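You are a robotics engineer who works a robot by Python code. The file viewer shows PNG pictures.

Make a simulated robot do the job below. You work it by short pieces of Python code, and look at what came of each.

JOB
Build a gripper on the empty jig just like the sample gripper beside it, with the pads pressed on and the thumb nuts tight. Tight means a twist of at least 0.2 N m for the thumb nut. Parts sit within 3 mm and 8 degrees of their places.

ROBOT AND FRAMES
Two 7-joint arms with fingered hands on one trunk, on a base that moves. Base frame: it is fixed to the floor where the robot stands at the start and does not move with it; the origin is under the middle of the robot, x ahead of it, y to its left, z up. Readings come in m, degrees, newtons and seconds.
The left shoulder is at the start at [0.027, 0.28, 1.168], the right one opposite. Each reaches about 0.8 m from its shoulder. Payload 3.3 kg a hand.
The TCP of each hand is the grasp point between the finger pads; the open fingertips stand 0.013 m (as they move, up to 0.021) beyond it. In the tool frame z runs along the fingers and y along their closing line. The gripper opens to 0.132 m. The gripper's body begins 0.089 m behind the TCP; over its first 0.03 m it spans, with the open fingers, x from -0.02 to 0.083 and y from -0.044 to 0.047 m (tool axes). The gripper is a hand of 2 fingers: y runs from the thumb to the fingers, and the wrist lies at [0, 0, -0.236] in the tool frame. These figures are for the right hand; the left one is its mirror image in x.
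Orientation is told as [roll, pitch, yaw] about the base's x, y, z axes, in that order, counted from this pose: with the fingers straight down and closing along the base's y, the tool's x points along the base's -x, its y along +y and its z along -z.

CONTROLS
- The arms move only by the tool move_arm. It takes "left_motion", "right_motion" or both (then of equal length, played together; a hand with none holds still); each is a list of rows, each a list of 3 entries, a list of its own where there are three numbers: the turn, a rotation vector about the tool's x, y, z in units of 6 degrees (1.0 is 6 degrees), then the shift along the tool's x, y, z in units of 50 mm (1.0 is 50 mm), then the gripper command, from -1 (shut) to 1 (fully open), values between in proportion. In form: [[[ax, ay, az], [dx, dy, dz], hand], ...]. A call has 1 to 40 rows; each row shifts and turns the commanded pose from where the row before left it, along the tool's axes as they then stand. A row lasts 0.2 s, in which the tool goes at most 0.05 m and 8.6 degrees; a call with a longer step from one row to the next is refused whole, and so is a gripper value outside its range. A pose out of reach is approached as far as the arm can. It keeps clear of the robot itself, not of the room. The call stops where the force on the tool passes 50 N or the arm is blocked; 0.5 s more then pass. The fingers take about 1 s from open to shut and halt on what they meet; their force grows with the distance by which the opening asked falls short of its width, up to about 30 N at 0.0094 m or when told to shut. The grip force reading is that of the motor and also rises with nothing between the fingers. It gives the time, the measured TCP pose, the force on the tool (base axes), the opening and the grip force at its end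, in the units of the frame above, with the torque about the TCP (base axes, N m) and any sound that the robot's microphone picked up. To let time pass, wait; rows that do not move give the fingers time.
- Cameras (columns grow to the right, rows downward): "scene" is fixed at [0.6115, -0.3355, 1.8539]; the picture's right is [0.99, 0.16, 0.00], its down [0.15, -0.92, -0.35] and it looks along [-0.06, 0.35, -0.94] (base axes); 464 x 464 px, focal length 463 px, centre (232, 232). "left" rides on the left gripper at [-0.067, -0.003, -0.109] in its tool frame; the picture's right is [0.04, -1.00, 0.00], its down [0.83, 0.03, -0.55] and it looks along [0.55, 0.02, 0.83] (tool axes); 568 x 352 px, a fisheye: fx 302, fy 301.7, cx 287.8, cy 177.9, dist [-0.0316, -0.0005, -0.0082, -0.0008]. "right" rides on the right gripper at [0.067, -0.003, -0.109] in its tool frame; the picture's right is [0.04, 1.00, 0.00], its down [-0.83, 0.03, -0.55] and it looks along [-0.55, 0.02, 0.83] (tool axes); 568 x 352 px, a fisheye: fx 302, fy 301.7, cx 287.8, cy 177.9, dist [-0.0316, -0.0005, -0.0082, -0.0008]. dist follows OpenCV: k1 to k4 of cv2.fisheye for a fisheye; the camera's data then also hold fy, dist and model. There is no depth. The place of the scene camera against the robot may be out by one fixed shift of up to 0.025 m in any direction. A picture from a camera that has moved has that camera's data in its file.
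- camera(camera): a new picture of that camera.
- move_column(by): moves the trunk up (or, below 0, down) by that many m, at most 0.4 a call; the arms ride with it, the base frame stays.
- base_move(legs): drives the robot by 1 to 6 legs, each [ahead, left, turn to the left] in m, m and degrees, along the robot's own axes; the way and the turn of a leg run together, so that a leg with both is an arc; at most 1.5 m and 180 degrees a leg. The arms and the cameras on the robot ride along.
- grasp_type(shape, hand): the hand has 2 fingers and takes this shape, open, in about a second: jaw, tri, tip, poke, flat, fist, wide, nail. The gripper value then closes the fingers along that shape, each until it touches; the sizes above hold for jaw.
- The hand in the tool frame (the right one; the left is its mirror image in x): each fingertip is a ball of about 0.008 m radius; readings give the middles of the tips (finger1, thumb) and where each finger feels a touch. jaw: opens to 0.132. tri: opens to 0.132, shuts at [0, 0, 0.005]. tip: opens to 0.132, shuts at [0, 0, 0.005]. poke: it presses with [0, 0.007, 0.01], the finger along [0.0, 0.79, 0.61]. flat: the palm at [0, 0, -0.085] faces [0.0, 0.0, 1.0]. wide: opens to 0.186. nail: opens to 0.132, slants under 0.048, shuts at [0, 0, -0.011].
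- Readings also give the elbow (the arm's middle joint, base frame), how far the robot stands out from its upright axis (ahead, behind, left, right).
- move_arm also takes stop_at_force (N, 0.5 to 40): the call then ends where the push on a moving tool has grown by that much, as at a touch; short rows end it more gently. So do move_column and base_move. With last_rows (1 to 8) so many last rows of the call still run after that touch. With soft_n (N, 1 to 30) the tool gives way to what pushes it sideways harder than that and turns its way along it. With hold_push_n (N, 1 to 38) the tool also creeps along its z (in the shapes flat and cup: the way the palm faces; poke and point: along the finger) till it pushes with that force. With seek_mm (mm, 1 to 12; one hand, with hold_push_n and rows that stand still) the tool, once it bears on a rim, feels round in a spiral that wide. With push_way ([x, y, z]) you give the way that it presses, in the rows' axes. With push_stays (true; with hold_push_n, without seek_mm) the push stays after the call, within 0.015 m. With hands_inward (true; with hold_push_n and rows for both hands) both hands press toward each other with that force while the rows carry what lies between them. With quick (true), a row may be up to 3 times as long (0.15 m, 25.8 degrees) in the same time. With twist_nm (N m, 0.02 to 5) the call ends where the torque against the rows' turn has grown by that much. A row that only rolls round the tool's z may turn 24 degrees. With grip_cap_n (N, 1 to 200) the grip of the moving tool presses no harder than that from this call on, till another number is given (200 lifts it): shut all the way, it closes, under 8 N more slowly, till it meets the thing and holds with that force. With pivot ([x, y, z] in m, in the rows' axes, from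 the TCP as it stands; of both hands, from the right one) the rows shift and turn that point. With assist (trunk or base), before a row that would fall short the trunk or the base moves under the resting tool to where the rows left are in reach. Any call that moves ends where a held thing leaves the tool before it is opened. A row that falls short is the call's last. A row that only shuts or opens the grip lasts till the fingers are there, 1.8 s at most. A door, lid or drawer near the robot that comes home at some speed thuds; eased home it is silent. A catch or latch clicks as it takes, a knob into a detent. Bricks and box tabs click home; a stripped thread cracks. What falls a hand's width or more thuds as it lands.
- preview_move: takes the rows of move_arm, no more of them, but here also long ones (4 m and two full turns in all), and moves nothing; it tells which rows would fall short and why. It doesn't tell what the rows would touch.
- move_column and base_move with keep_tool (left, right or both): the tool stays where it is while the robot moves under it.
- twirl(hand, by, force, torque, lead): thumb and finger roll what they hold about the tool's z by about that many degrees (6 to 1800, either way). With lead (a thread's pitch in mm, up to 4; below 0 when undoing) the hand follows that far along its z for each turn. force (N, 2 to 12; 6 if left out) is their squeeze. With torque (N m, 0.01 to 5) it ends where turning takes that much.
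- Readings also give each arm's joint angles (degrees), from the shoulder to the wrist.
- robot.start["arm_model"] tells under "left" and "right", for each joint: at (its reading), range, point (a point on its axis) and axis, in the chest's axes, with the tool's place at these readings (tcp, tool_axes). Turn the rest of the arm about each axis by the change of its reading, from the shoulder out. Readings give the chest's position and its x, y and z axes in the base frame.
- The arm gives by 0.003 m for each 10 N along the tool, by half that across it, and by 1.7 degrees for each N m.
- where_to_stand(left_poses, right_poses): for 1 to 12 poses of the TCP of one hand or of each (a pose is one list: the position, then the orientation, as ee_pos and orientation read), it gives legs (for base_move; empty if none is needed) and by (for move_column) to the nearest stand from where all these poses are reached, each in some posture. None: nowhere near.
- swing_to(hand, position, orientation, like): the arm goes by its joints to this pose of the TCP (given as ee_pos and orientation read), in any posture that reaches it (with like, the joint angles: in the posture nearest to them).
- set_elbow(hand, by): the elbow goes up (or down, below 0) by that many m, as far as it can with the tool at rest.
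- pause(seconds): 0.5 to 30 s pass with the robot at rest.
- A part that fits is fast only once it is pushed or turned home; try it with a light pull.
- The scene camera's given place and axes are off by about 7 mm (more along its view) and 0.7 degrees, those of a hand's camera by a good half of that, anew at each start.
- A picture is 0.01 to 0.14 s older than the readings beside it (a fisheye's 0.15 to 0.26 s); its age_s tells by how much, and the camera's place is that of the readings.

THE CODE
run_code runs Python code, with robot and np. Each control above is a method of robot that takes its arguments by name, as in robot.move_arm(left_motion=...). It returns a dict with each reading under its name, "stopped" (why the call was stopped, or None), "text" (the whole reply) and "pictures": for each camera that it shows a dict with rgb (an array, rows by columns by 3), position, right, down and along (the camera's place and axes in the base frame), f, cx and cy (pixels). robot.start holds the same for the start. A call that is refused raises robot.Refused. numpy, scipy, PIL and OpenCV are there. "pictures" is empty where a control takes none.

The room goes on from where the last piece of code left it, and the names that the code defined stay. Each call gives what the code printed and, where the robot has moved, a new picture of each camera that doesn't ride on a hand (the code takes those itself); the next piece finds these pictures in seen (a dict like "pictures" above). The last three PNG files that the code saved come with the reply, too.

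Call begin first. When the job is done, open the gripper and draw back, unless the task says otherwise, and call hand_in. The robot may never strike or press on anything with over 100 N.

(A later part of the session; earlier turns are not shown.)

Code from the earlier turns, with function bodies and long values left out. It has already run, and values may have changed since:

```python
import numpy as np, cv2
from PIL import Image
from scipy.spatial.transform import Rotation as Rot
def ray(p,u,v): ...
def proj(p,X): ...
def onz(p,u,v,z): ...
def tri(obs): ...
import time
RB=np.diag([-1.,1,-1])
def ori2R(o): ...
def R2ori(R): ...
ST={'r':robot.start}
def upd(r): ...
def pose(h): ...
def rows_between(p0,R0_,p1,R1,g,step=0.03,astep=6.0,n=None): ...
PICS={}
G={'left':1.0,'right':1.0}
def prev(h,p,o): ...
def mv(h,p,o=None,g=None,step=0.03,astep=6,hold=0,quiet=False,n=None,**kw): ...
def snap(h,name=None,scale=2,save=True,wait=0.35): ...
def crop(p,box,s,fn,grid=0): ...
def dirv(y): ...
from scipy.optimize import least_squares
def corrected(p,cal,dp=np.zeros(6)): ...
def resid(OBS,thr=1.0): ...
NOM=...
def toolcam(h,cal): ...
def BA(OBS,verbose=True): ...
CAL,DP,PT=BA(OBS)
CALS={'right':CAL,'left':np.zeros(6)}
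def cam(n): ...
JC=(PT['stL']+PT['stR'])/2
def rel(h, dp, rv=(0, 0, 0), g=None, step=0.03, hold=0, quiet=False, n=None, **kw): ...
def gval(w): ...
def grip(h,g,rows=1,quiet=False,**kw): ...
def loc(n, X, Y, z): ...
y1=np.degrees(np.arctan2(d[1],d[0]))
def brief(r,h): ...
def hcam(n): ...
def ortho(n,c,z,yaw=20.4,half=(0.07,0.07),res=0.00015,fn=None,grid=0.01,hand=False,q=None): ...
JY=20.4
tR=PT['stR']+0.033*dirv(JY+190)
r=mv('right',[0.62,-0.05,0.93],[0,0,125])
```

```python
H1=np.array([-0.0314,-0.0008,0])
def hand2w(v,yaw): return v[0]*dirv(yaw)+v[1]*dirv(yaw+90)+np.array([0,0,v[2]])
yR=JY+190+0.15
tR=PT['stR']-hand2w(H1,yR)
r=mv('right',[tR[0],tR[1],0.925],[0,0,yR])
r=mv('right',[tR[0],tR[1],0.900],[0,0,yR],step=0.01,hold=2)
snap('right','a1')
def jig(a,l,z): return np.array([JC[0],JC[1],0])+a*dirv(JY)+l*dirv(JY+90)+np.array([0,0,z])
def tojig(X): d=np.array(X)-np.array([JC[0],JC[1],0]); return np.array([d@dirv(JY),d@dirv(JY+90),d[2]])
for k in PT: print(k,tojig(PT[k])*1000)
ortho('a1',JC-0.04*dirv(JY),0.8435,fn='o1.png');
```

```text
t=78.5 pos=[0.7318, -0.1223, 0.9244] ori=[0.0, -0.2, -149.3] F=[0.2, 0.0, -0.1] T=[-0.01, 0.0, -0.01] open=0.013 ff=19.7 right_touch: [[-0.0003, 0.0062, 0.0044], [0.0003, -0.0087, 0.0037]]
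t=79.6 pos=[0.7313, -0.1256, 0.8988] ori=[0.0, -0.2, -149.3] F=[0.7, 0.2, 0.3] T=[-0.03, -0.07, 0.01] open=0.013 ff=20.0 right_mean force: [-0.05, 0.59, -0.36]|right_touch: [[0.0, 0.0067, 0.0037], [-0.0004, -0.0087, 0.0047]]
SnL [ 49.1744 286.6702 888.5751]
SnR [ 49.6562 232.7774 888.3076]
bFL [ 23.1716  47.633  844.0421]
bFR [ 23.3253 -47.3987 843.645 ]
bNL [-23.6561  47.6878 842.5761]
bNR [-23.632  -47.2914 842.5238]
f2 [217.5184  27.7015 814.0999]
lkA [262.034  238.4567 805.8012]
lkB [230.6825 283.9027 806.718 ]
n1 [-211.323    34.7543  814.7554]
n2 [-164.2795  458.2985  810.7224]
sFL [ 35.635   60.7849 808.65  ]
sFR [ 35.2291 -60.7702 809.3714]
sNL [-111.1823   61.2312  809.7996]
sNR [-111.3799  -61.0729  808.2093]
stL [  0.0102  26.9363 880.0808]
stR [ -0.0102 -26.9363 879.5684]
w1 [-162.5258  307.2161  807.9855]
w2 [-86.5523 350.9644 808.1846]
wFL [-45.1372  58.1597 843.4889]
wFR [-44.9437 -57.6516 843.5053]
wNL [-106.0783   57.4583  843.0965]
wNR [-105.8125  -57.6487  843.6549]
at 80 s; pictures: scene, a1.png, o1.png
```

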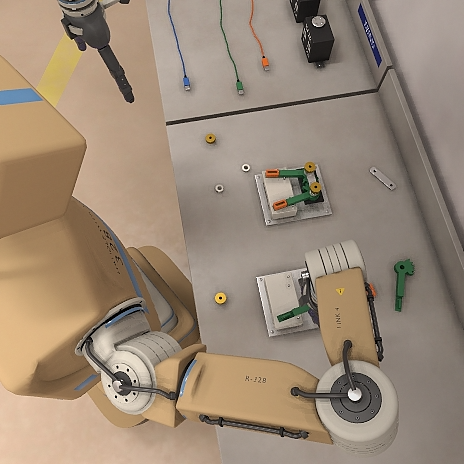

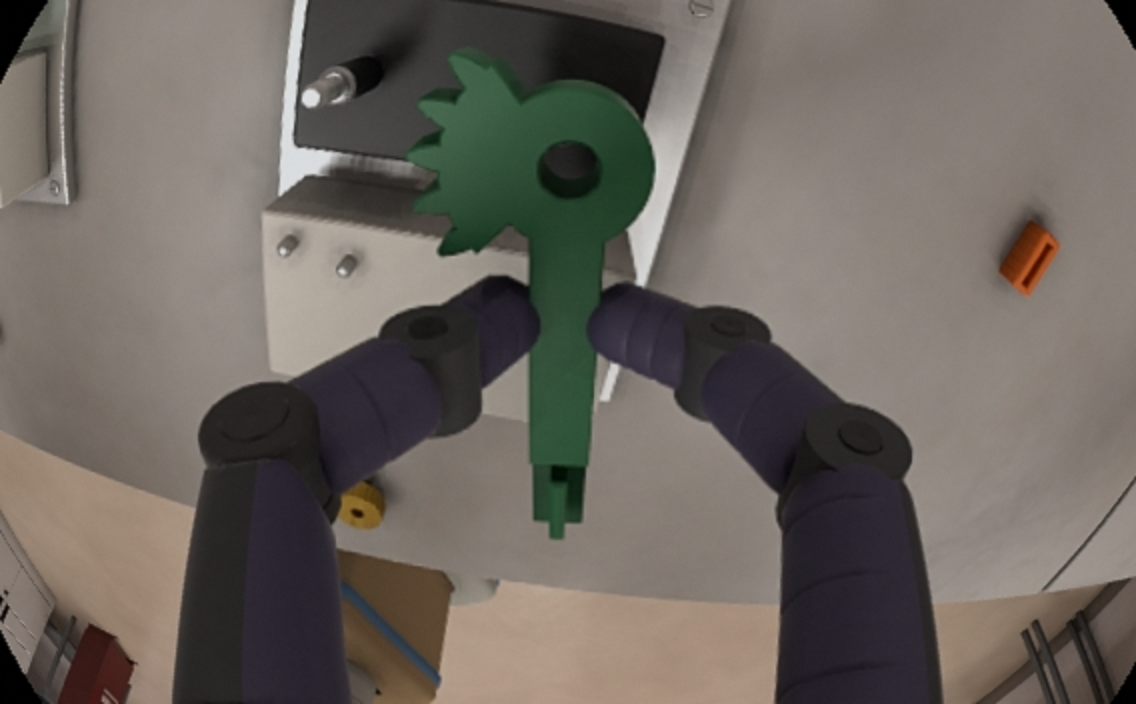

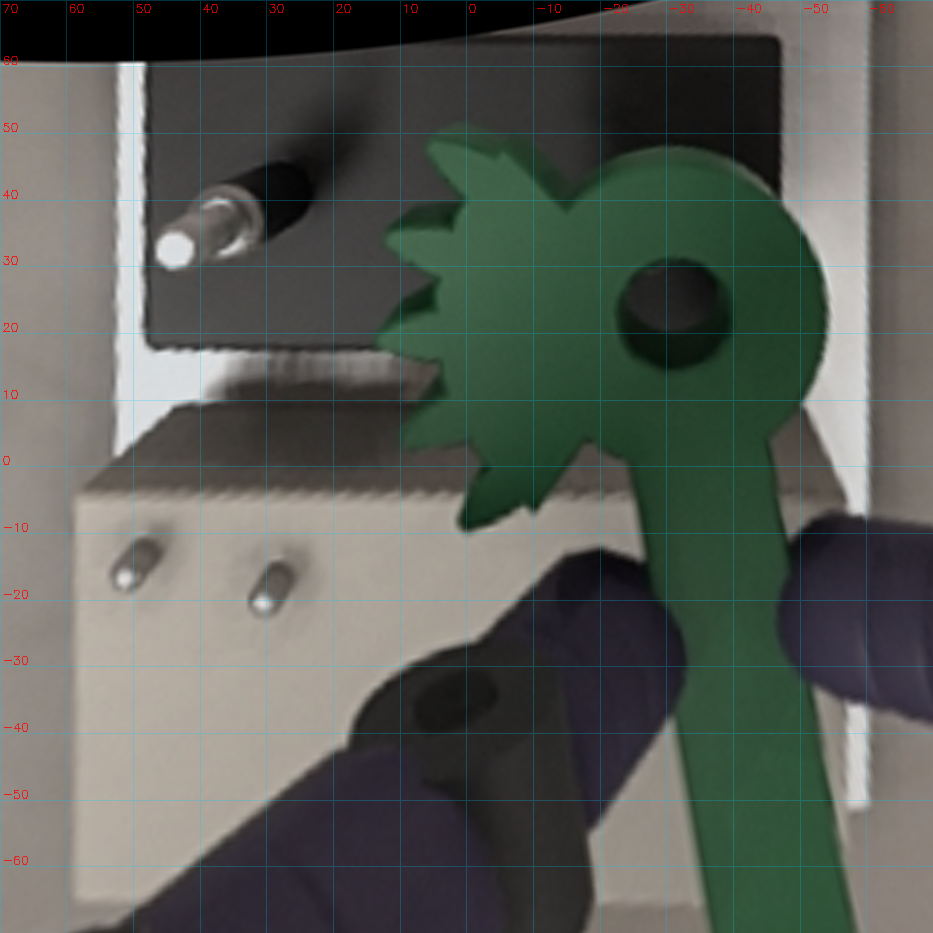

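```python
from scipy.ndimage import map_coordinates, gaussian_filter1d
ZB=0.8432
def rect_edges(a0,a1,l0,l1,z,pol,sp=0.002,m=0.003):
    E=[]
    for a in np.arange(a0+m,a1-m+1e-9,sp):
        E.append((jig(a,l1,z),dirv(JY+90),pol));E.append((jig(a,l0,z),-dirv(JY+90),pol))
    for l in np.arange(l0+m,l1-m+1e-9,sp):
        E.append((jig(a1,l,z),dirv(JY),pol));E.append((jig(a0,l,z),-dirv(JY),pol))
    return E
EDG=rect_edges(-0.0235,0.0235,-0.0475,0.0475,ZB,1)+rect_edges(-0.106,-0.045,-0.0578,0.0578,ZB,-1)
def posecam(n,p,Rh):
    q=dict(hcam(n)); q['position']=p+Rh@q['position']
    for k in ('right','down','along'): q[k]=Rh@q[k]
    return q
def readpose(n):
    P=PICS[n]; h=P['hand']
    # hand pose from the picture's own camera reading, averaged with the move's reading
    Rc=np.stack([P['right'],P['down'],P['along']],1); N=NOM[h]
    Rn=np.stack([N['right'],N['down'],N['along']],1)
    Rt=Rot.from_matrix(Rc@np.linalg.inv(Rn)).as_matrix(); pt=np.array(P['position'])-Rt@N['position']
    Rm=Rot.from_matrix([Rt,P['tool'][1]]).mean().as_matrix()
    return (pt+P['tool'][0])/2, Rm@RB
def fitjig(n,fn=None,pts=(),E=None,verbose=True,w0=0.0025):
    E=EDG if E is None else E
    p0,Rh0=readpose(n); rgb=PICS[n]['rgb'].astype(float); gray=rgb.mean(2)
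    rr,gg,bb=[rgb[...,i] for i in range(3)]
    bad=(gg>rr*1.15+3)|((bb>gg*1.12+3))|(rr>bb*1.6+10)
    bad=cv2.dilate(cv2.morphologyEx(bad.astype(np.uint8),cv2.MORPH_OPEN,np.ones((2,2),np.uint8)),np.ones((5,5),np.uint8))
    X=np.array([e[0] for e in E]);Nn=np.array([e[1] for e in E]);pol=np.array([e[2] for e in E])
    x=np.zeros(6)
    def mk(x): return posecam(n,p0+x[:3],Rot.from_rotvec(x[3:]).as_matrix()@Rh0)
    for w in (w0,0.0015,0.001):
        q=mk(x); s=np.arange(-w-0.0004,w+0.00041,0.0001)
        uv=proj(q,(X[:,None,:]+s[None,:,None]*Nn[:,None,:]).reshape(-1,3)).reshape(len(X),len(s),2)
        I=map_coordinates(gray,[uv[...,1],uv[...,0]],order=1,cval=np.nan)
        Bd=map_coordinates(bad,[uv[...,1],uv[...,0]],order=0,cval=1).max(1)
        g=gaussian_filter1d(np.nan_to_num(I),2.5,axis=1,order=1,mode='nearest')*pol[:,None]
        k=g[:,4:-4].argmax(1)+4; gm=g[np.arange(len(X)),k]
        ok=(Bd==0)&~np.isnan(I).any(1)&(gm>1.0)&(k>4)&(k<len(s)-5)
        idx=np.where(ok)[0]
        gl,gr=g[idx,k[idx]-1],g[idx,k[idx]+1]; sub=0.5*(gl-gr)/(gl-2*gm[idx]+gr-1e-9)
        so=s[k[idx]]+sub*0.0001
        tgt=proj(q,X[idx]+so[:,None]*Nn[idx]); T=np.cross(Nn[idx],[0,0,1.])
        tg=proj(q,X[idx]+so[:,None]*Nn[idx]+0.001*T)-tgt; tg/=np.linalg.norm(tg,axis=1)[:,None]; nr=np.stack([-tg[:,1],tg[:,0]],1)
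        def res(x):
            q=mk(x); e=((proj(q,X[idx])-tgt)*nr).sum(1)/0.4
            out=[x[:3]/0.0004,x[3:]/0.0007,np.sign(e)*np.sqrt(2*np.log1p(e*e/2))]
            for P3,uv2 in pts: out.append((proj(q,P3)[0]-(np.array(uv2)/2-.25))/0.2)
            return np.concatenate(out)
        x=least_squares(res,x,x_scale=0.001).x
    q=mk(x); e=((proj(q,X[idx])-tgt)*nr).sum(1)
    p=p0+x[:3];Rh=Rot.from_rotvec(x[3:]).as_matrix()@Rh0
    if verbose: print(n,'n',len(idx),'med px',round(float(np.median(abs(e))),2),'corr mm',(x[:3]*1e3).round(2),'deg',np.degrees(x[3:]).round(2),'| TCP in jig',(tojig(p)*1e3).round(2),'ori',R2ori(Rh@RB).round(2))
    if fn:
        im=np.array(Image.fromarray(PICS[n]['rgb']).resize((1704,1056),Image.BICUBIC))
        for (u,v),ee in zip(tgt,e): cv2.circle(im,(int(u*3+1.5),int(v*3+1.5)),2,(0,255,0) if abs(ee)<0.6 else (255,0,0),-1)
        for u,v in proj(q,[jig(0,0.027,0.880),jig(0,-0.027,0.880)]): cv2.drawMarker(im,(int(u*3+1.5),int(v*3+1.5)),(255,0,255),0,12,1)
        Image.fromarray(im).save(fn)
    PICS[n]['fit']=(p,Rh)
    return p,Rh
def fcam(n): return posecam(n,*PICS[n]['fit'])
for n in ['j3','j4','j5','j7','j8','j2','j1']: fitjig(n)
p,Rh=fitjig('a1','o1.png'); print('hole',tojig(p+Rh@H1)*1e3)
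print(tojig(onz(fcam('a1'),312/2-.25,98/2-.25,0.880))*1e3)
```

```text
j3 n 247 med px 0.28 corr mm [ 1.42  0.31 -0.45] deg [ 0.02 -0.03 -0.04] | TCP in jig [-65.96  16.22 935.04] ori [-0.12 -0.35 19.76]
j4 n 290 med px 0.39 corr mm [-0.44  0.51 -2.25] deg [-0.07  0.   -0.11] | TCP in jig [-34.02 -21.69 931.59] ori [  0.53  -0.24 110.34]
j5 n 259 med px 0.31 corr mm [ 0.76 -0.38 -0.54] deg [ 0.03 -0.01  0.03] | TCP in jig [-34.48  42.74 934.08] ori [ -0.02  -0.   -55.98]
j7 n 173 med px 0.16 corr mm [-1.35 -0.97 -0.69] deg [-0.01 -0.01  0.02] | TCP in jig [-42.87  13.78 911.66] ori [  0.22 -29.6   19.73]
j8 n 270 med px 0.3 corr mm [-0.78 -0.43 -1.69] deg [-0.02  0.03 -0.  ] | TCP in jig [-11.71  13.72 934.36] ori [-0.09 21.89 19.88]
j2 n 182 med px 0.47 corr mm [-0.46 -0.69 -0.65] deg [-0.03  0.02  0.06] | TCP in jig [ 12.54  23.43 926.11] ori [-0.2   0.01 19.79]
j1 n 219 med px 0.3 corr mm [ 0.02  0.02 -1.77] deg [ 0.    0.03 -0.13] | TCP in jig [  7.24  33.34 921.94] ori [ -0.08   0.03 109.9 ]
a1 n 136 med px 0.21 corr mm [-0.89 -1.37 -0.72] deg [-0.02  0.02 -0.03] | TCP in jig [-33.51 -35.56 898.62] ori [   0.02   -0.34 -149.43]
hole [ -2.7469 -29.2251 898.4387]
[ -0.3385  26.8422 880.    ]
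at 80 s; pictures: o1.png
```

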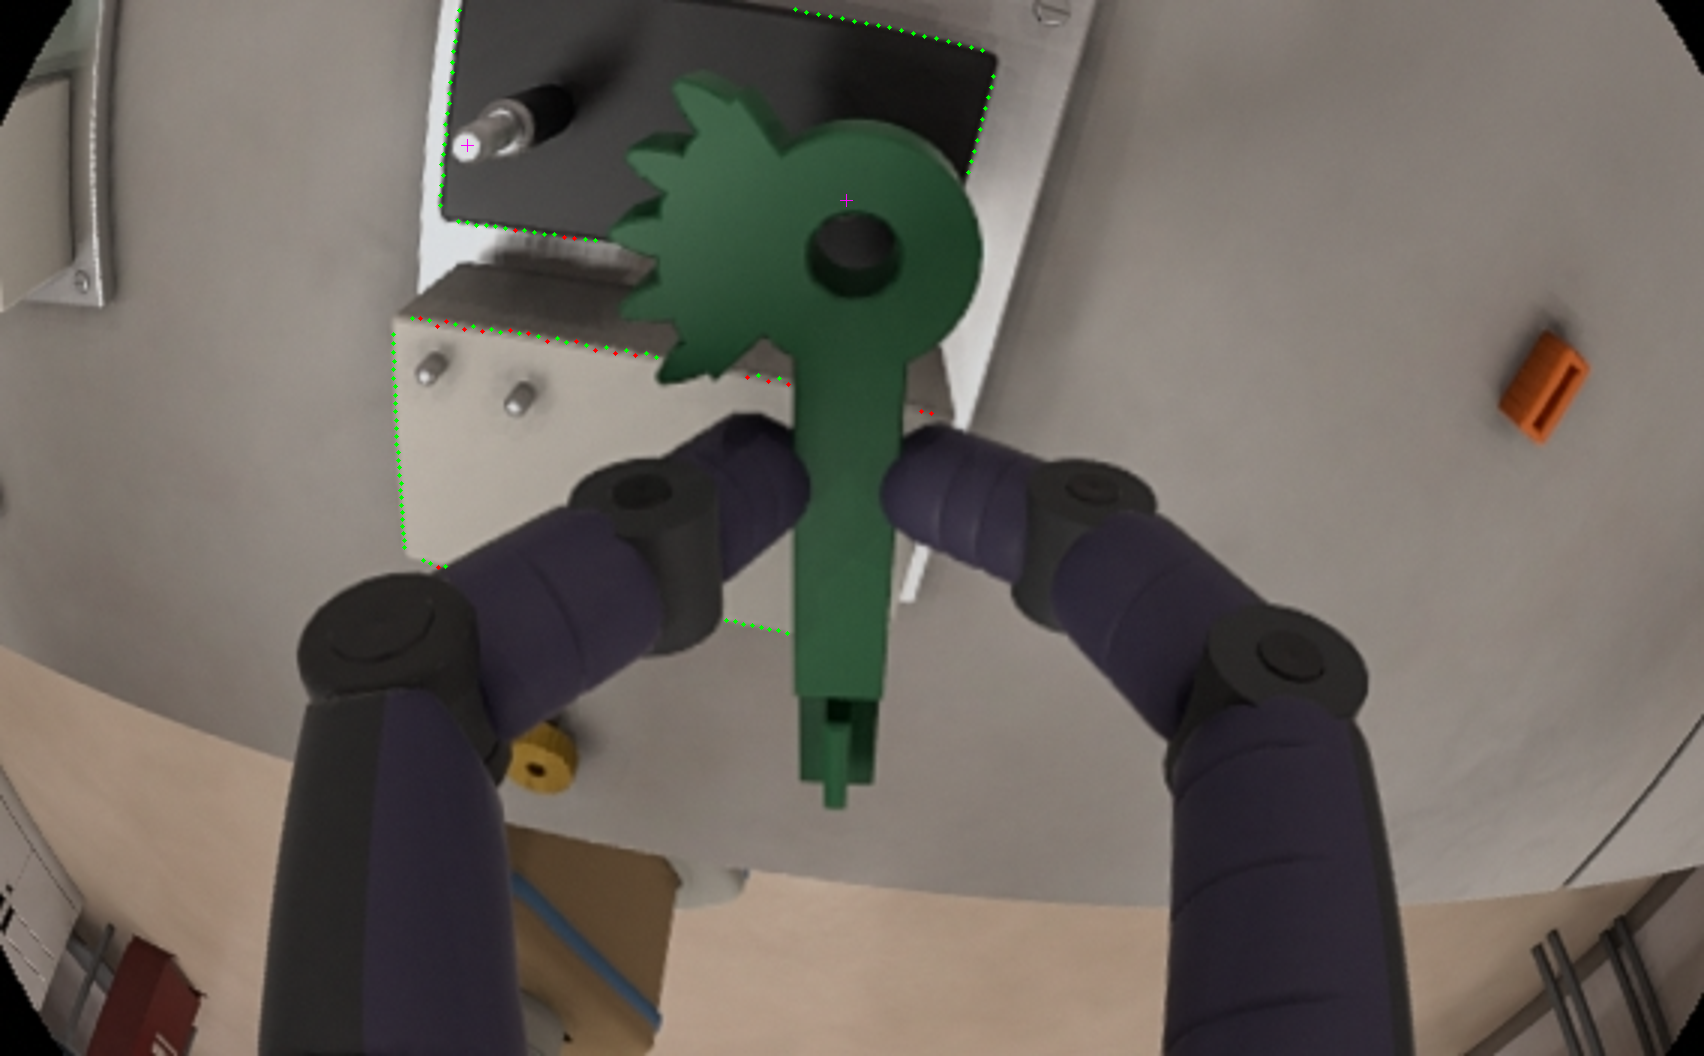

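```python
def jv(a,l,z=0): return a*dirv(JY)+l*dirv(JY+90)+np.array([0,0,z])
def fitcircle(q,c,z,r0,pol=0,w=0.0012,arc=(0,360),chan=None,verbose=True):
    rgb=q['rgb'].astype(float); gray=rgb.mean(2) if chan is None else rgb@np.array(chan,float)
    th=np.radians(np.arange(arc[0],arc[1],5.)); c=np.array([c[0],c[1],z]); r=r0
    for it in range(3):
        D=np.stack([np.cos(th),np.sin(th),0*th],1); s=np.arange(r-w-0.0003,r+w+0.00031,0.00005)
        uv=proj(q,(c+s[None,:,None]*D[:,None,:]).reshape(-1,3)).reshape(len(th),len(s),2)
        I=map_coordinates(gray,[uv[...,1],uv[...,0]],order=3,mode='nearest')
        g=gaussian_filter1d(I,4,axis=1,order=1,mode='nearest'); g=abs(g) if pol==0 else g*pol
        k=g[:,6:-6].argmax(1)+6; P=c[:2]+s[k][:,None]*D[:,:2]
        so=least_squares(lambda x:(np.linalg.norm(P-x[:2],axis=1)-x[2])/0.00015,[c[0],c[1],r],loss='cauchy',x_scale=0.001)
        c[:2]=so.x[:2]; r=so.x[2]; w=max(w*0.7,0.0006)
    if verbose: print('circle',(c*1e3).round(2),'dia',round(r*2e3,2),'med',round(float(np.median(abs(so.fun)))*0.15,3))
    return c,r
for n in ['f1g','a1']: fitcircle(hcam(n),H1,-0.0013,0.0056,pol=1,chan=(-1,2,-1)); fitcircle(hcam(n),H1,-0.0013,0.0056,pol=1,chan=(0,1,0))
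r=rel('right',jv(0.00275,0.0020,-0.002),hold=2)
snap('right','a2'); p,Rh=fitjig('a2'); H1,_=fitcircle(hcam('a2'),H1,-0.0013,0.0056,pol=1,chan=(0,1,0)); print('hole',tojig(p+Rh@H1)*1e3)
```

```text
circle [-31.41  -0.71  -1.3 ] dia 10.75 med 0.074
circle [-31.55  -0.7   -1.3 ] dia 11.32 med 0.103
circle [-31.47  -1.08  -1.3 ] dia 10.73 med 0.061
circle [-31.69  -1.15  -1.3 ] dia 11.08 med 0.098
t=80.3 pos=[0.7336, -0.1219, 0.8969] ori=[-0.2, -0.3, -149.4] F=[-0.5, 0.8, -0.8] T=[0.0, 0.0, 0.0] open=0.013 ff=20.0 right_mean force: [0.44, -0.45, -0.42]|right_touch: [[-0.0002, 0.0053, 0.0039], [-0.0001, -0.0082, 0.003]]
a2 n 143 med px 0.18 corr mm [-0.48 -1.76 -0.65] deg [-0.04  0.03 -0.06] | TCP in jig [-30.42 -33.51 895.58] ori [  -0.09   -0.35 -149.41]
circle [-31.67  -1.23  -1.3 ] dia 11.05 med 0.103
hole [  0.5202 -26.6994 894.0844]
at 80 s; pictures: scene, a2.png
```

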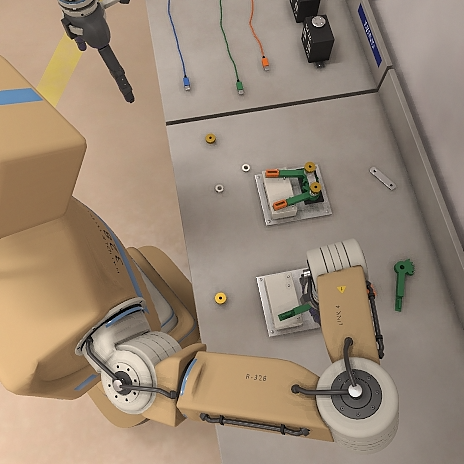

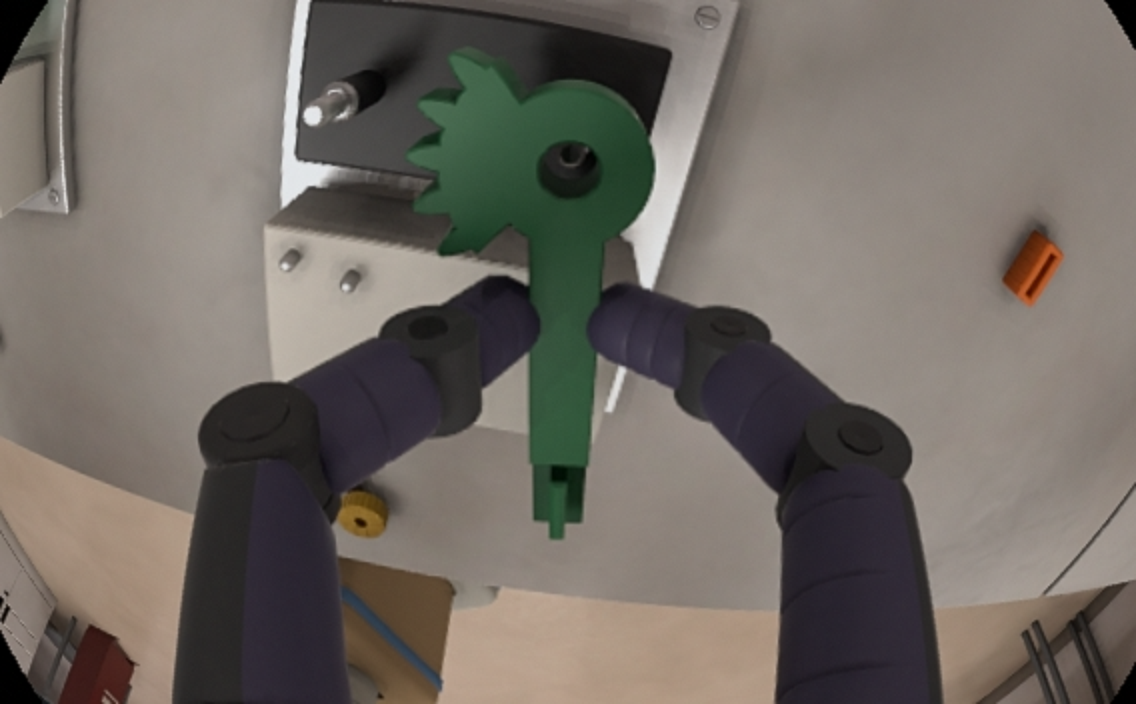

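```python
r=rel('right',jv(-0.0004,-0.0002,-0.014),step=0.002,stop_at_force=3)
snap('right','a3'); p,Rh=fitjig('a3'); H1,_=fitcircle(hcam('a3'),H1,-0.0013,0.0054,pol=1,chan=(-1,2,-1)); print('hole',tojig(p+Rh@H1)*1e3)
ortho('a3',H1,-0.0013,yaw=0,hand=True,half=(0.015,0.015),res=0.00004,grid=0.005,fn='o1.png');
```

```text
t=82.2 pos=[0.7349, -0.1235, 0.8836] ori=[0.0, -0.3, -149.2] F=[-0.5, 0.5, -0.7] T=[0.01, 0.01, 0.02] open=0.013 ff=20.1 right_touch: [[-0.0005, 0.0056, 0.0042], [0.0002, -0.0081, 0.0045]]
a3 n 153 med px 0.23 corr mm [-0.96 -0.22  0.47] deg [-0.01  0.04 -0.07] | TCP in jig [-29.76 -33.06 883.3 ] ori [  -0.08   -0.34 -149.34]
circle [-31.47  -1.12  -1.3 ] dia 10.7 med 0.097
hole [  1.0005 -26.3598 881.813 ]
at 82 s; pictures: scene, a3.png, o1.png
```

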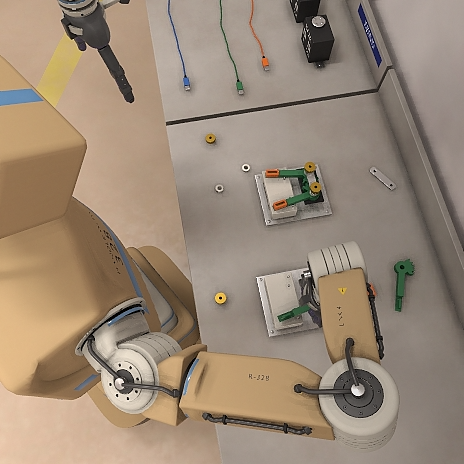

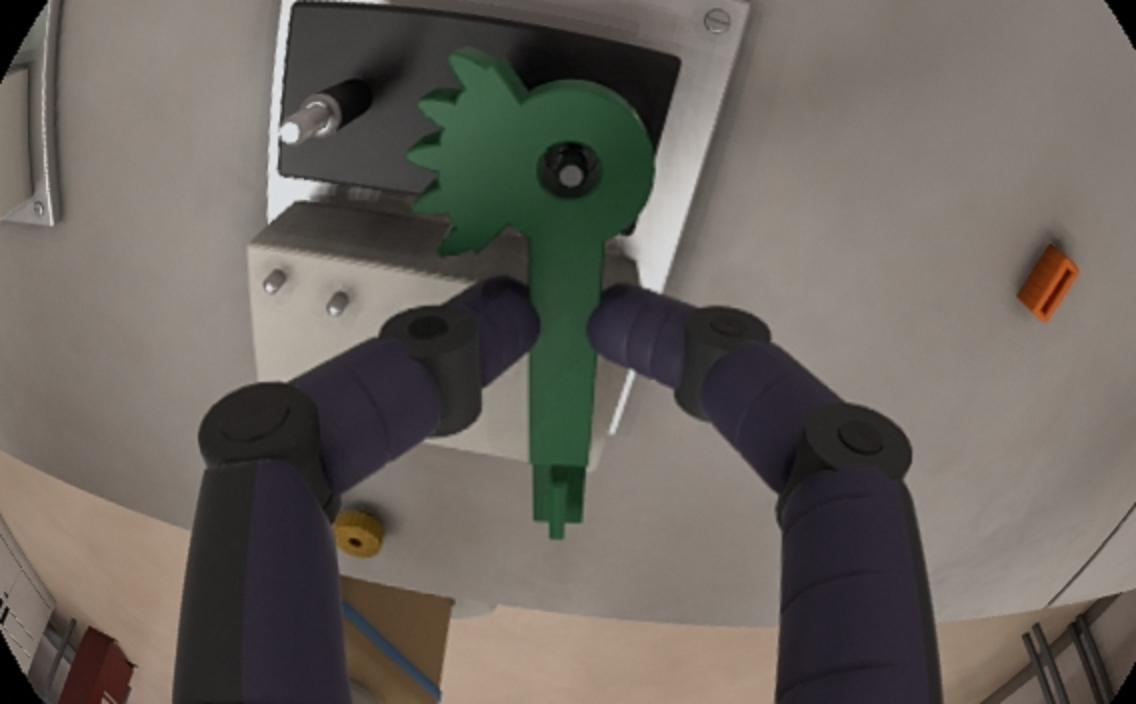

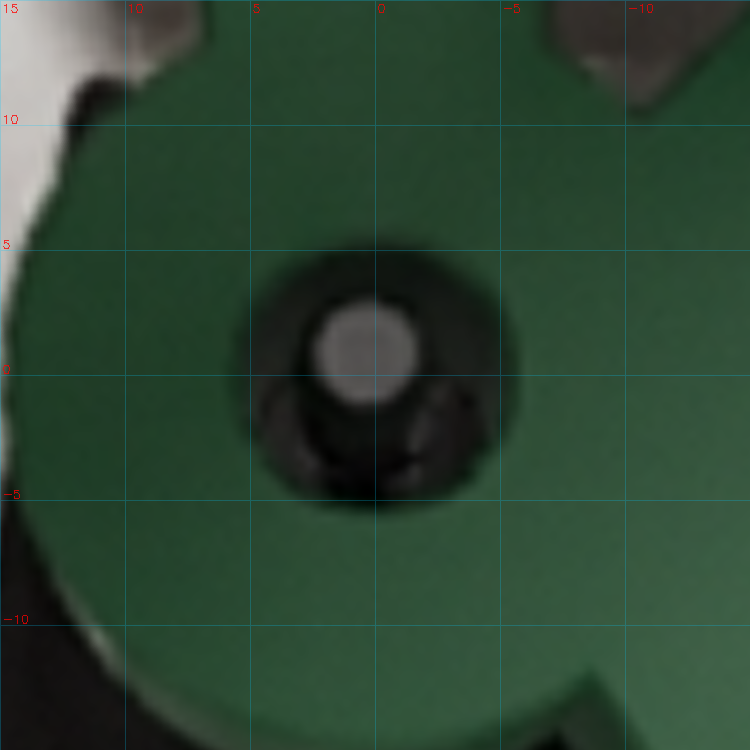

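```python
r=rel('right',jv(-0.0011,-0.0005,-0.002),hold=1)
r=rel('right',jv(0,0,-0.013),step=0.001,stop_at_force=4)
snap('right','a4'); p,Rh=fitjig('a4'); H1,_=fitcircle(hcam('a4'),H1,-0.0013,0.0054,pol=1,chan=(-1,2,-1)); print('hole',tojig(p+Rh@H1)*1e3)
ortho('a4',[0,0],-0.0013,yaw=0,hand=True,half=(0.07,0.04),res=0.00012,grid=0.005,fn='o1.png');
```

```text
t=82.7 pos=[0.7339, -0.1238, 0.8811] ori=[-0.1, -0.3, -149.3] F=[-0.9, 0.2, -0.3] T=[-0.02, 0.0, 0.01] open=0.013 ff=20.0 right_touch: [[0.0002, 0.0056, 0.0031], [-0.0004, -0.0085, 0.0031]]
t=86.0 pos=[0.7336, -0.1237, 0.8696] ori=[-0.1, -0.3, -149.2] F=[-0.8, -0.3, -0.2] T=[0.0, -0.02, 0.02] open=0.0129 ff=20.0 right_touch: [[0.0001, 0.0068, 0.0043], [-0.0003, -0.0077, 0.0042]]
a4 n 152 med px 0.21 corr mm [-0.79 -0.7  -1.73] deg [ 0.   -0.   -0.08] | TCP in jig [-30.72 -34.04 867.02] ori [  -0.07   -0.28 -149.34]
circle [-31.45  -1.48  -1.3 ] dia 10.87 med 0.096
hole [ -0.0429 -26.9802 865.5698]
at 86 s; pictures: scene, a4.png, o1.png
```

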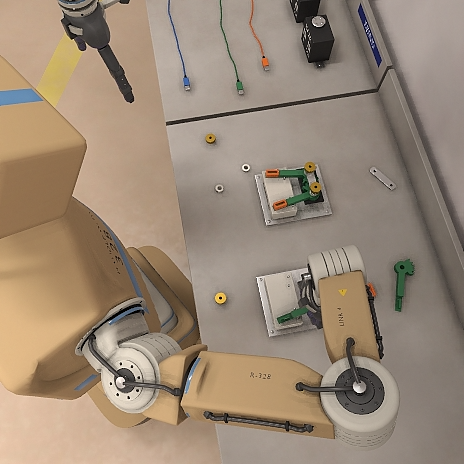

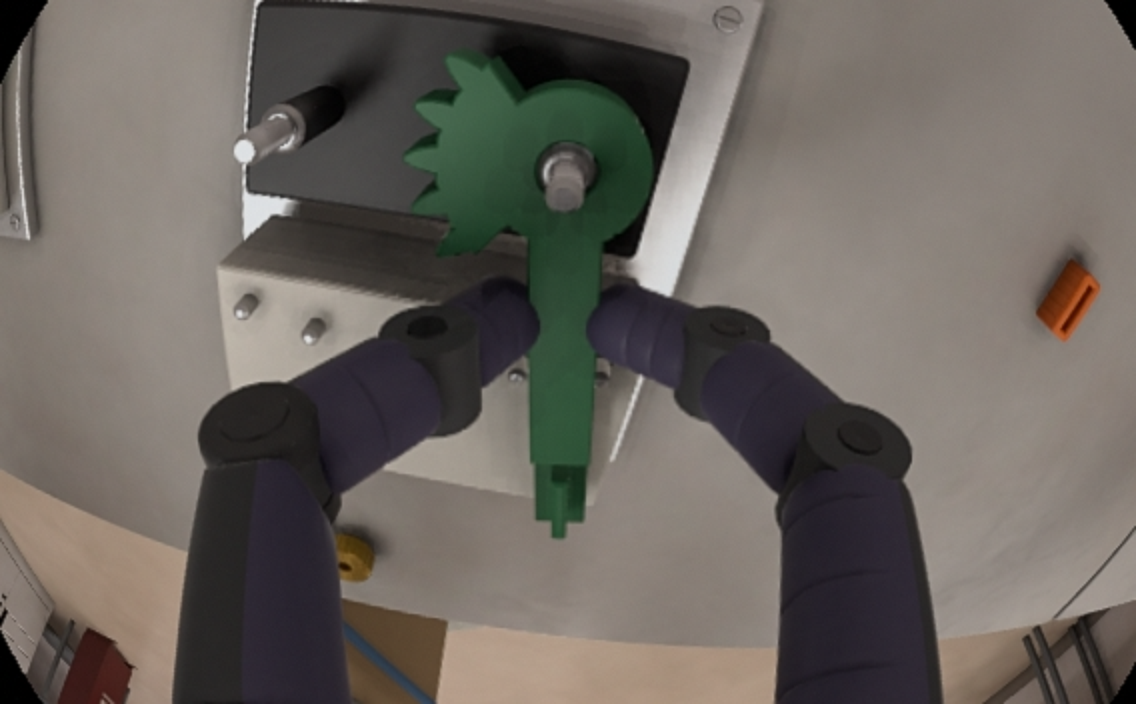

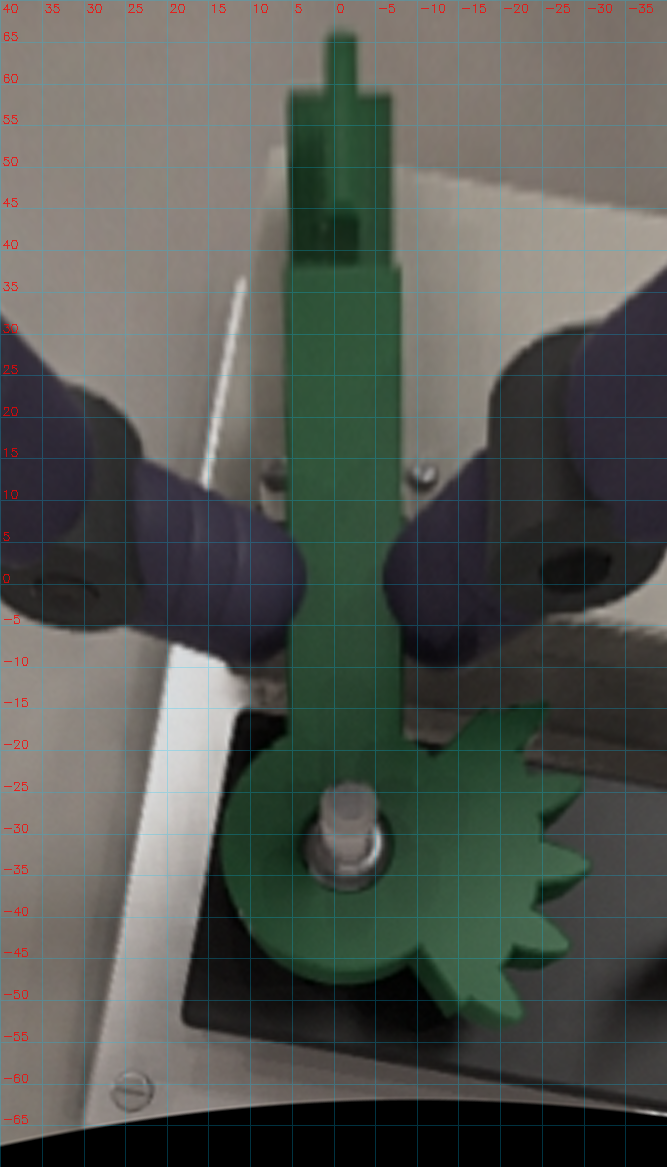

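```python
r=rel('right',hand2w([0,-0.0003,-0.014],yR),rv=(0,0,-0.3),step=0.001,stop_at_force=4)
snap('right','a5'); p,Rh=fitjig('a5'); H1,_=fitcircle(hcam('a5'),H1,-0.0013,0.0054,pol=1,chan=(-1,2,-1)); print('hole',tojig(p+Rh@H1)*1e3)
```

```text
t=89.0 pos=[0.7345, -0.1223, 0.8607] ori=[-0.1, -0.4, -149.6] F=[-0.4, -0.5, -0.1] T=[0.03, 0.02, 0.03] open=0.0129 ff=20.2 stopped in row 12 (right hand): the force on the tool changed by as much as was asked; the commanded pose now lies on the row's line, as far along as the tool got|right_touch: [[-0.0005, 0.0056, 0.0039], [0.0001, -0.0077, 0.0043]]
a5 n 173 med px 0.25 corr mm [-1.31 -0.93 -1.95] deg [-0.02  0.02 -0.12] | TCP in jig [-30.73 -33.38 858.28] ori [  -0.1    -0.39 -149.82]
circle [-30.99  -1.29  -1.3 ] dia 11.56 med 0.168
hole [ -0.4268 -26.8463 856.7696]
at 89 s; pictures: scene, a5.png
```

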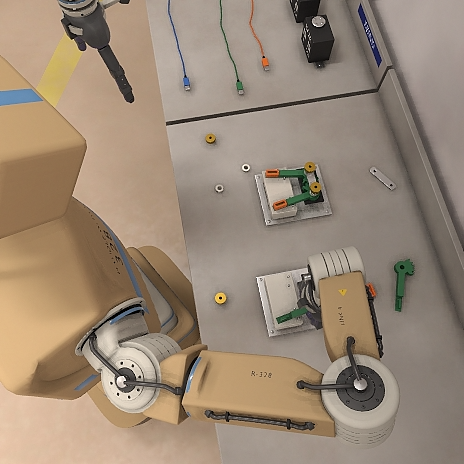

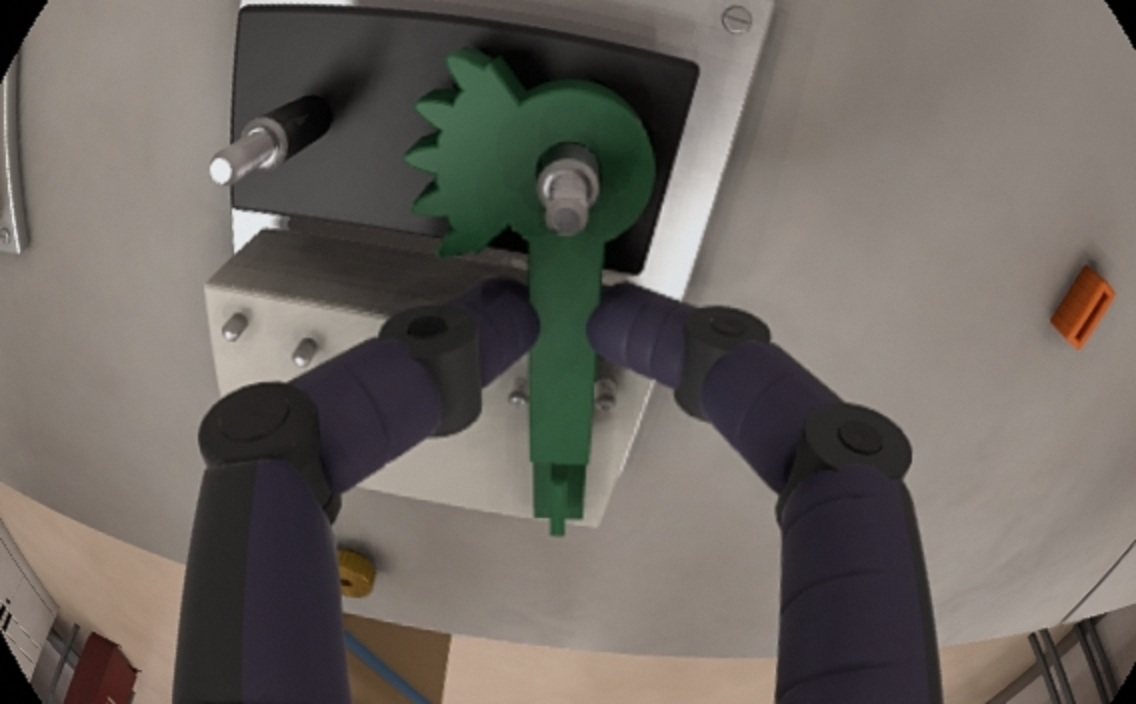

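```python
r=grip('right',gval(0.025),rows=4)
r=rel('right',[0,0,0.05],step=0.008)
r=mv('right',jig(-0.03,0,0.925),[0,15,JY+180],g=gval(0.10),hold=3)
snap('right','a6'); fitjig('a6')
ortho('a6',jig(-0.04,0,0),0.8568,fn='o1.png',q=fcam('a6'));
print(prev('right',[0.94,-0.015,0.90],[0,0,-92])['text'])
```

```text
t=90.6 pos=[0.7334, -0.1241, 0.8593] ori=[-0.1, -0.4, -149.6] F=[0.0, -0.4, 0.2] T=[0.01, -0.04, 0.0] open=0.0255 ff=0.1 right_mean force: [-0.32, -0.03, 0.31]
[[-0.0006, 0.0196, 0.0054], [-0.0005, -0.0198, 0.0043]]
t=92.4 pos=[0.7341, -0.1238, 0.9097] ori=[-0.1, -0.4, -149.6] F=[0.2, 0.6, 0.2] T=[-0.02, -0.03, -0.01] open=0.0263 ff=0.1 
t=93.9 pos=[0.7216, -0.0933, 0.9246] ori=[0.1, 15.0, -159.5] F=[-0.6, -0.7, 1.5] T=[-0.01, 0.02, -0.02] open=0.0988 ff=0.1 right_mean force: [0.02, -0.01, -0.2]
a6 n 254 med px 0.3 corr mm [-0.87 -0.23 -1.59] deg [ 0.    0.01 -0.01] | TCP in jig [-30.97  -0.06 922.59] ori [   0.09   14.93 -159.58]
right hand would fall short: row 8, 9 (row 8: joint 3, 7 at its end (1 is at the shoulder); short by 0.02 m and 5.0 degrees; another posture of the arm reaches the last pose; with assist the robot looks for a place from which the rows are in reach)
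right fingertips at the last pose, as now bent (base frame): [[0.998, -0.017, 0.897], [0.881, -0.013, 0.896]]
at 94 s; pictures: scene, a6.png, o1.png
```

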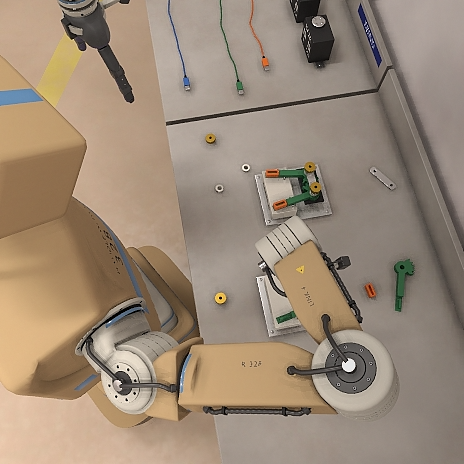

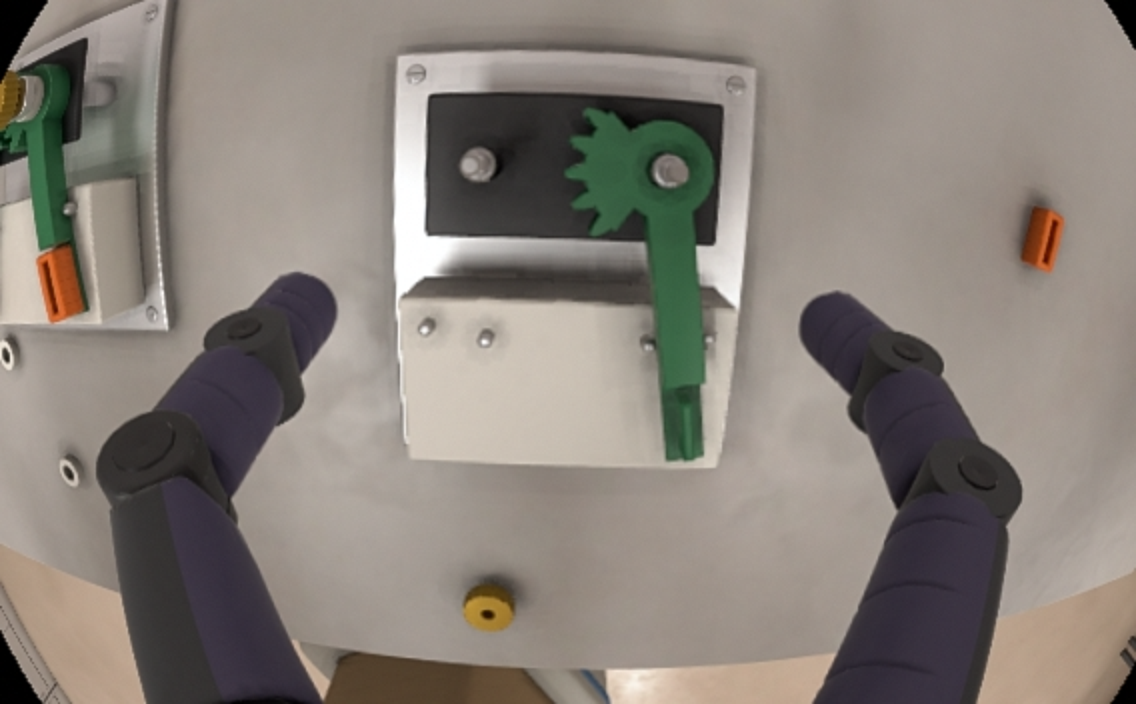

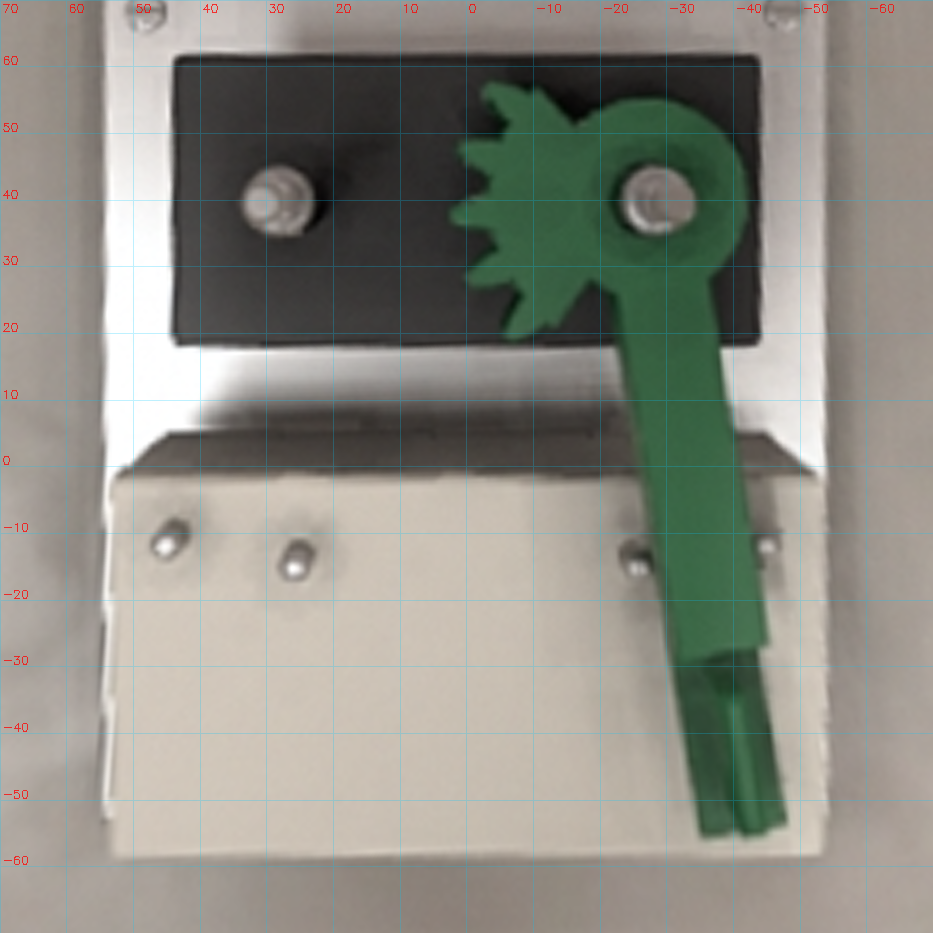

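```python
r=mv('right',[0.74,-0.12,0.97],[0,0,150])
r=upd(robot.base_move(legs=[[0,0,25]]));print(r['text'])
```

```text
t=96.2 pos=[0.7404, -0.1183, 0.9696] ori=[-0.2, 0.0, 149.8] F=[-0.4, -0.2, 0.1] T=[0.03, -0.03, 0.0] open=0.0988 ff=0.2 
time: 97.7
left_ee_pos: [0.1239, 0.1683, 1.1628]
left_orientation: [-0.1, 0.0, 75.7]
left_ft_force: [0.4, -1.2, -0.7]
left_wrist_torque: [0.02, -0.01, 0.0]
left_opening: 0.1319
left_finger_force: 0.0
left_shape: jaw
left_fingertips: [[-0.0002, 0.0743, 0.0057], [-0.0007, -0.0747, 0.005]]
left_joint angles: [157.5, 22.1, -108.4, 106.7, -83.2, 59.7, -102.0]
left_elbow: [-0.0786, 0.0755, 1.4197]
right_ee_pos: [0.6727, 0.0942, 0.9701]
right_orientation: [0.0, 0.3, 175.4]
right_ft_force: [-0.9, 0.7, 0.2]
right_wrist_torque: [0.02, 0.0, -0.01]
right_opening: 0.0988
right_finger_force: 0.0
right_shape: jaw
right_fingertips: [[0.0009, 0.0583, 0.005], [0.0003, -0.0587, 0.0053]]
right_joint angles: [134.4, 50.1, -124.6, 114.9, -78.9, 23.0, -40.9]
right_elbow: [0.7603, -0.0989, 1.2965]
trunk travel left (down, up): [-0.452, 0.308]
robot x, y, heading: [0.2381, -0.1603, 75.6]
stands out: [0.429, 0.299, 0.427, 0.562]
chest position: [0.2415, -0.1493, 1.1697]
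chest axes: [[0.2476, 0.9682, -0.0357], [-0.9688, 0.2477, 0.0002], [0.009, 0.0345, 0.9994]]
at 98 s; pictures: scene
```

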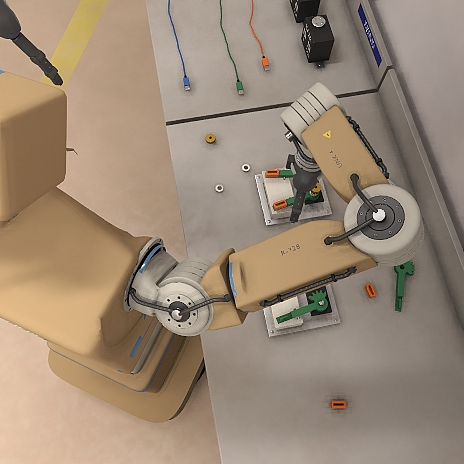

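```python
def path_rows(h,wps,step=0.04,astep=8):
    p0,R0_=pose(h); rows=[]
    for p,o in wps:
        R1=ori2R(o); rows+=rows_between(p0,R0_,np.array(p,float),R1,G[h],step,astep); p0,R0_=np.array(p,float),R1
    return rows
def prevp(h,wps,step=0.1,astep=20):
    rows=path_rows(h,wps,step,astep)
    t=robot.preview_move(**{h+'_motion':rows})['text']; print(len(rows),'rows:',t.split('\n')[0])
prevp('right',[([0.943,-0.014,0.93],[0,0,200]),([0.943,-0.014,0.93],[0,0,268]),([0.943,-0.014,0.815],[0,0,268])])
prevp('right',[([0.943,-0.014,0.93],[0,0,88]),([0.943,-0.014,0.93],[0,0,-10]),([0.943,-0.014,0.93],[0,0,-92]),([0.943,-0.014,0.815],[0,0,-92])])
prevp('right',[([0.943,-0.014,0.93],[0,0,88]),([0.943,-0.014,0.815],[0,0,88])])
prevp('right',[(jig(-0.03,0.033,0.92),[0,0,190.4]),(jig(-0.03,0.033,0.858),[0,0,190.4])])
```

```text
9 rows: right hand would fall short: row 2, 3, 4, 6, 7, 8, 9 (row 2: joint 3, 5 at its end (1 is at the shoulder); short by 0.007 m and 1.0 degrees; another posture of the arm reaches the last pose; with assist the robot looks for a place from which the rows are in reach)
17 rows: right hand would fall short: row 4, 5, 6 (row 4: joint 3, 5 at its end (1 is at the shoulder); short by 0.046 m and 14.0 degrees; another posture of the arm reaches the last pose; with assist the robot looks for a place from which the rows are in reach)
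7 rows: right hand would fall short: row 4, 5 (row 4: joint 3, 5 at its end (1 is at the shoulder); short by 0.046 m and 14.0 degrees; another posture of the arm reaches the last pose; with assist the robot looks for a place from which the rows are in reach)
3 rows: right hand would fall short: row 2, 3 (row 2: joint 3, 5 at its end (1 is at the shoulder); short by 0.036 m and 3.0 degrees; another posture of the arm reaches the last pose; with assist the robot looks for a place from which the rows are in reach)
at 98 s; pictures: scene
```

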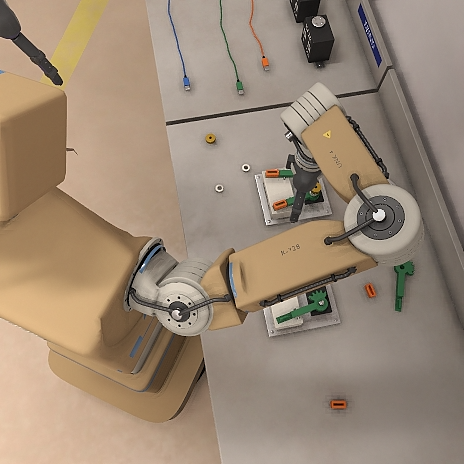

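```python
AM=robot.start['arm_model']
def fk(h,q,chest=None):
    m=AM[h]; R=np.eye(3); t=np.zeros(3); pts=[]
    for i in range(7):
        ax=np.array(m['axis'][i]);ax/=np.linalg.norm(ax);pt=np.array(m['point'][i])
        pts.append(R@pt+t)
        Ri=Rot.from_rotvec(ax*np.radians(q[i]-m['at'][i])).as_matrix()
        t=R@(pt-Ri@pt)+t; R=R@Ri
    p=R@np.array(m['tcp'])+t; Rt=R@np.array(m['tool_axes']).T
    if chest is None: chest=curchest()
    cp,cR=chest
    return cp+cR@p,cR@Rt,[cp+cR@x for x in pts]
def curchest(): r=ST['r']; return np.array(r['chest position']),np.array(r['chest axes']).T
def mkchest(x,y,hd,z=1.169):
    Rz=Rot.from_euler('z',hd,degrees=True).as_matrix()
    return np.array([x,y,z])+Rz@np.array([0.0114,0,0]),Rz@Rot.from_euler('y',2.07,degrees=True).as_matrix()
r=ST['r'];p,R,pts=fk('right',r['right_joint angles']);print(p,R2ori(R),pts[3],r['right_ee_pos'],r['right_elbow'])
def ik(h,p,o,chest=None,tries=25,seed=0,q0=None):
    rg=np.array(AM[h]['range']);lo,hi=rg[:,0],rg[:,1];mid=(lo+hi)/2;half=(hi-lo)/2
    Rt=ori2R(o);rng=np.random.default_rng(seed);sols=[]
    def res(q,w):
        pp,RR,_=fk(h,q,chest)
        return np.concatenate([(pp-p)*1000,np.degrees(Rot.from_matrix(RR@Rt.T).as_rotvec())*3,w*np.exp(-(half-abs(q-mid))/15)])
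    for k in range(tries):
        qi=np.clip(q0,lo+.1,hi-.1) if (q0 is not None and k==0) else rng.uniform(lo+5,hi-5)
        s=least_squares(res,qi,bounds=(lo,hi),args=(3,),max_nfev=60)
        if np.linalg.norm(s.fun[:6])<2 and not any(np.abs(s.x-x).max()<15 for x in sols): sols.append(s.x)
    out=[(float((half-abs(q-mid)).min()),q) for q in sols]; out.sort(key=lambda t:-t[0]); return out
t0=time.time()
for nm,p,o in [('f2',[0.943,-0.014,0.815],[0,0,268]),('f2up',[0.943,-0.014,0.93],[0,0,268]),('place',jig(-0.03,0.033,0.858),[0,0,190])]:
    for mg,q in ik('right',np.array(p),o,tries=14): print(nm,round(mg),q.round(0),fk('right',q)[2][3])
print(time.time()-t0)
```

```text
[0.6735 0.0906 0.9712] [ -0.3578   0.1004 175.5415] [ 0.7604 -0.0979  1.2958] [0.6727, 0.0942, 0.9701] [0.7603, -0.0989, 1.2965]
f2 24 [ 104.   33.  123.   65.   57.   25. -116.] [ 0.7493 -0.0264  1.2022]
f2 12 [ 101.   72. -122.   59.  -72.   14.  156.] [ 0.8072 -0.1573  1.1734]
f2 11 [ -55.  132.  -23.   75.   -4.   37. -157.] [ 0.7775 -0.0938  1.2497]
f2 4 [-61. 113.  25.  65. -57.  25. 168.] [ 0.8039 -0.1497  1.2027]
f2up 29 [ 127.   30.  118.   74.   51.   41. -123.] [ 0.7311 -0.0467  1.2956]
f2up 10 [-36. 119.  12.  67. -71.  32. 162.] [ 0.7908 -0.1589  1.2662]
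f2up 7 [ -35.  140.  -34.   80.   -8.   48. -159.] [ 0.7481 -0.1114  1.3256]
place 5 [-16. 118.  -8. 139. -52.  -2. -63.] [ 0.7859 -0.2003  1.2876]
place 5 [122.   0. 123. 139.  47.  -2. -64.] [0.6078 0.0423 1.3017]
3.133836269378662
at 98 s; pictures: none, as the robot has not moved
```

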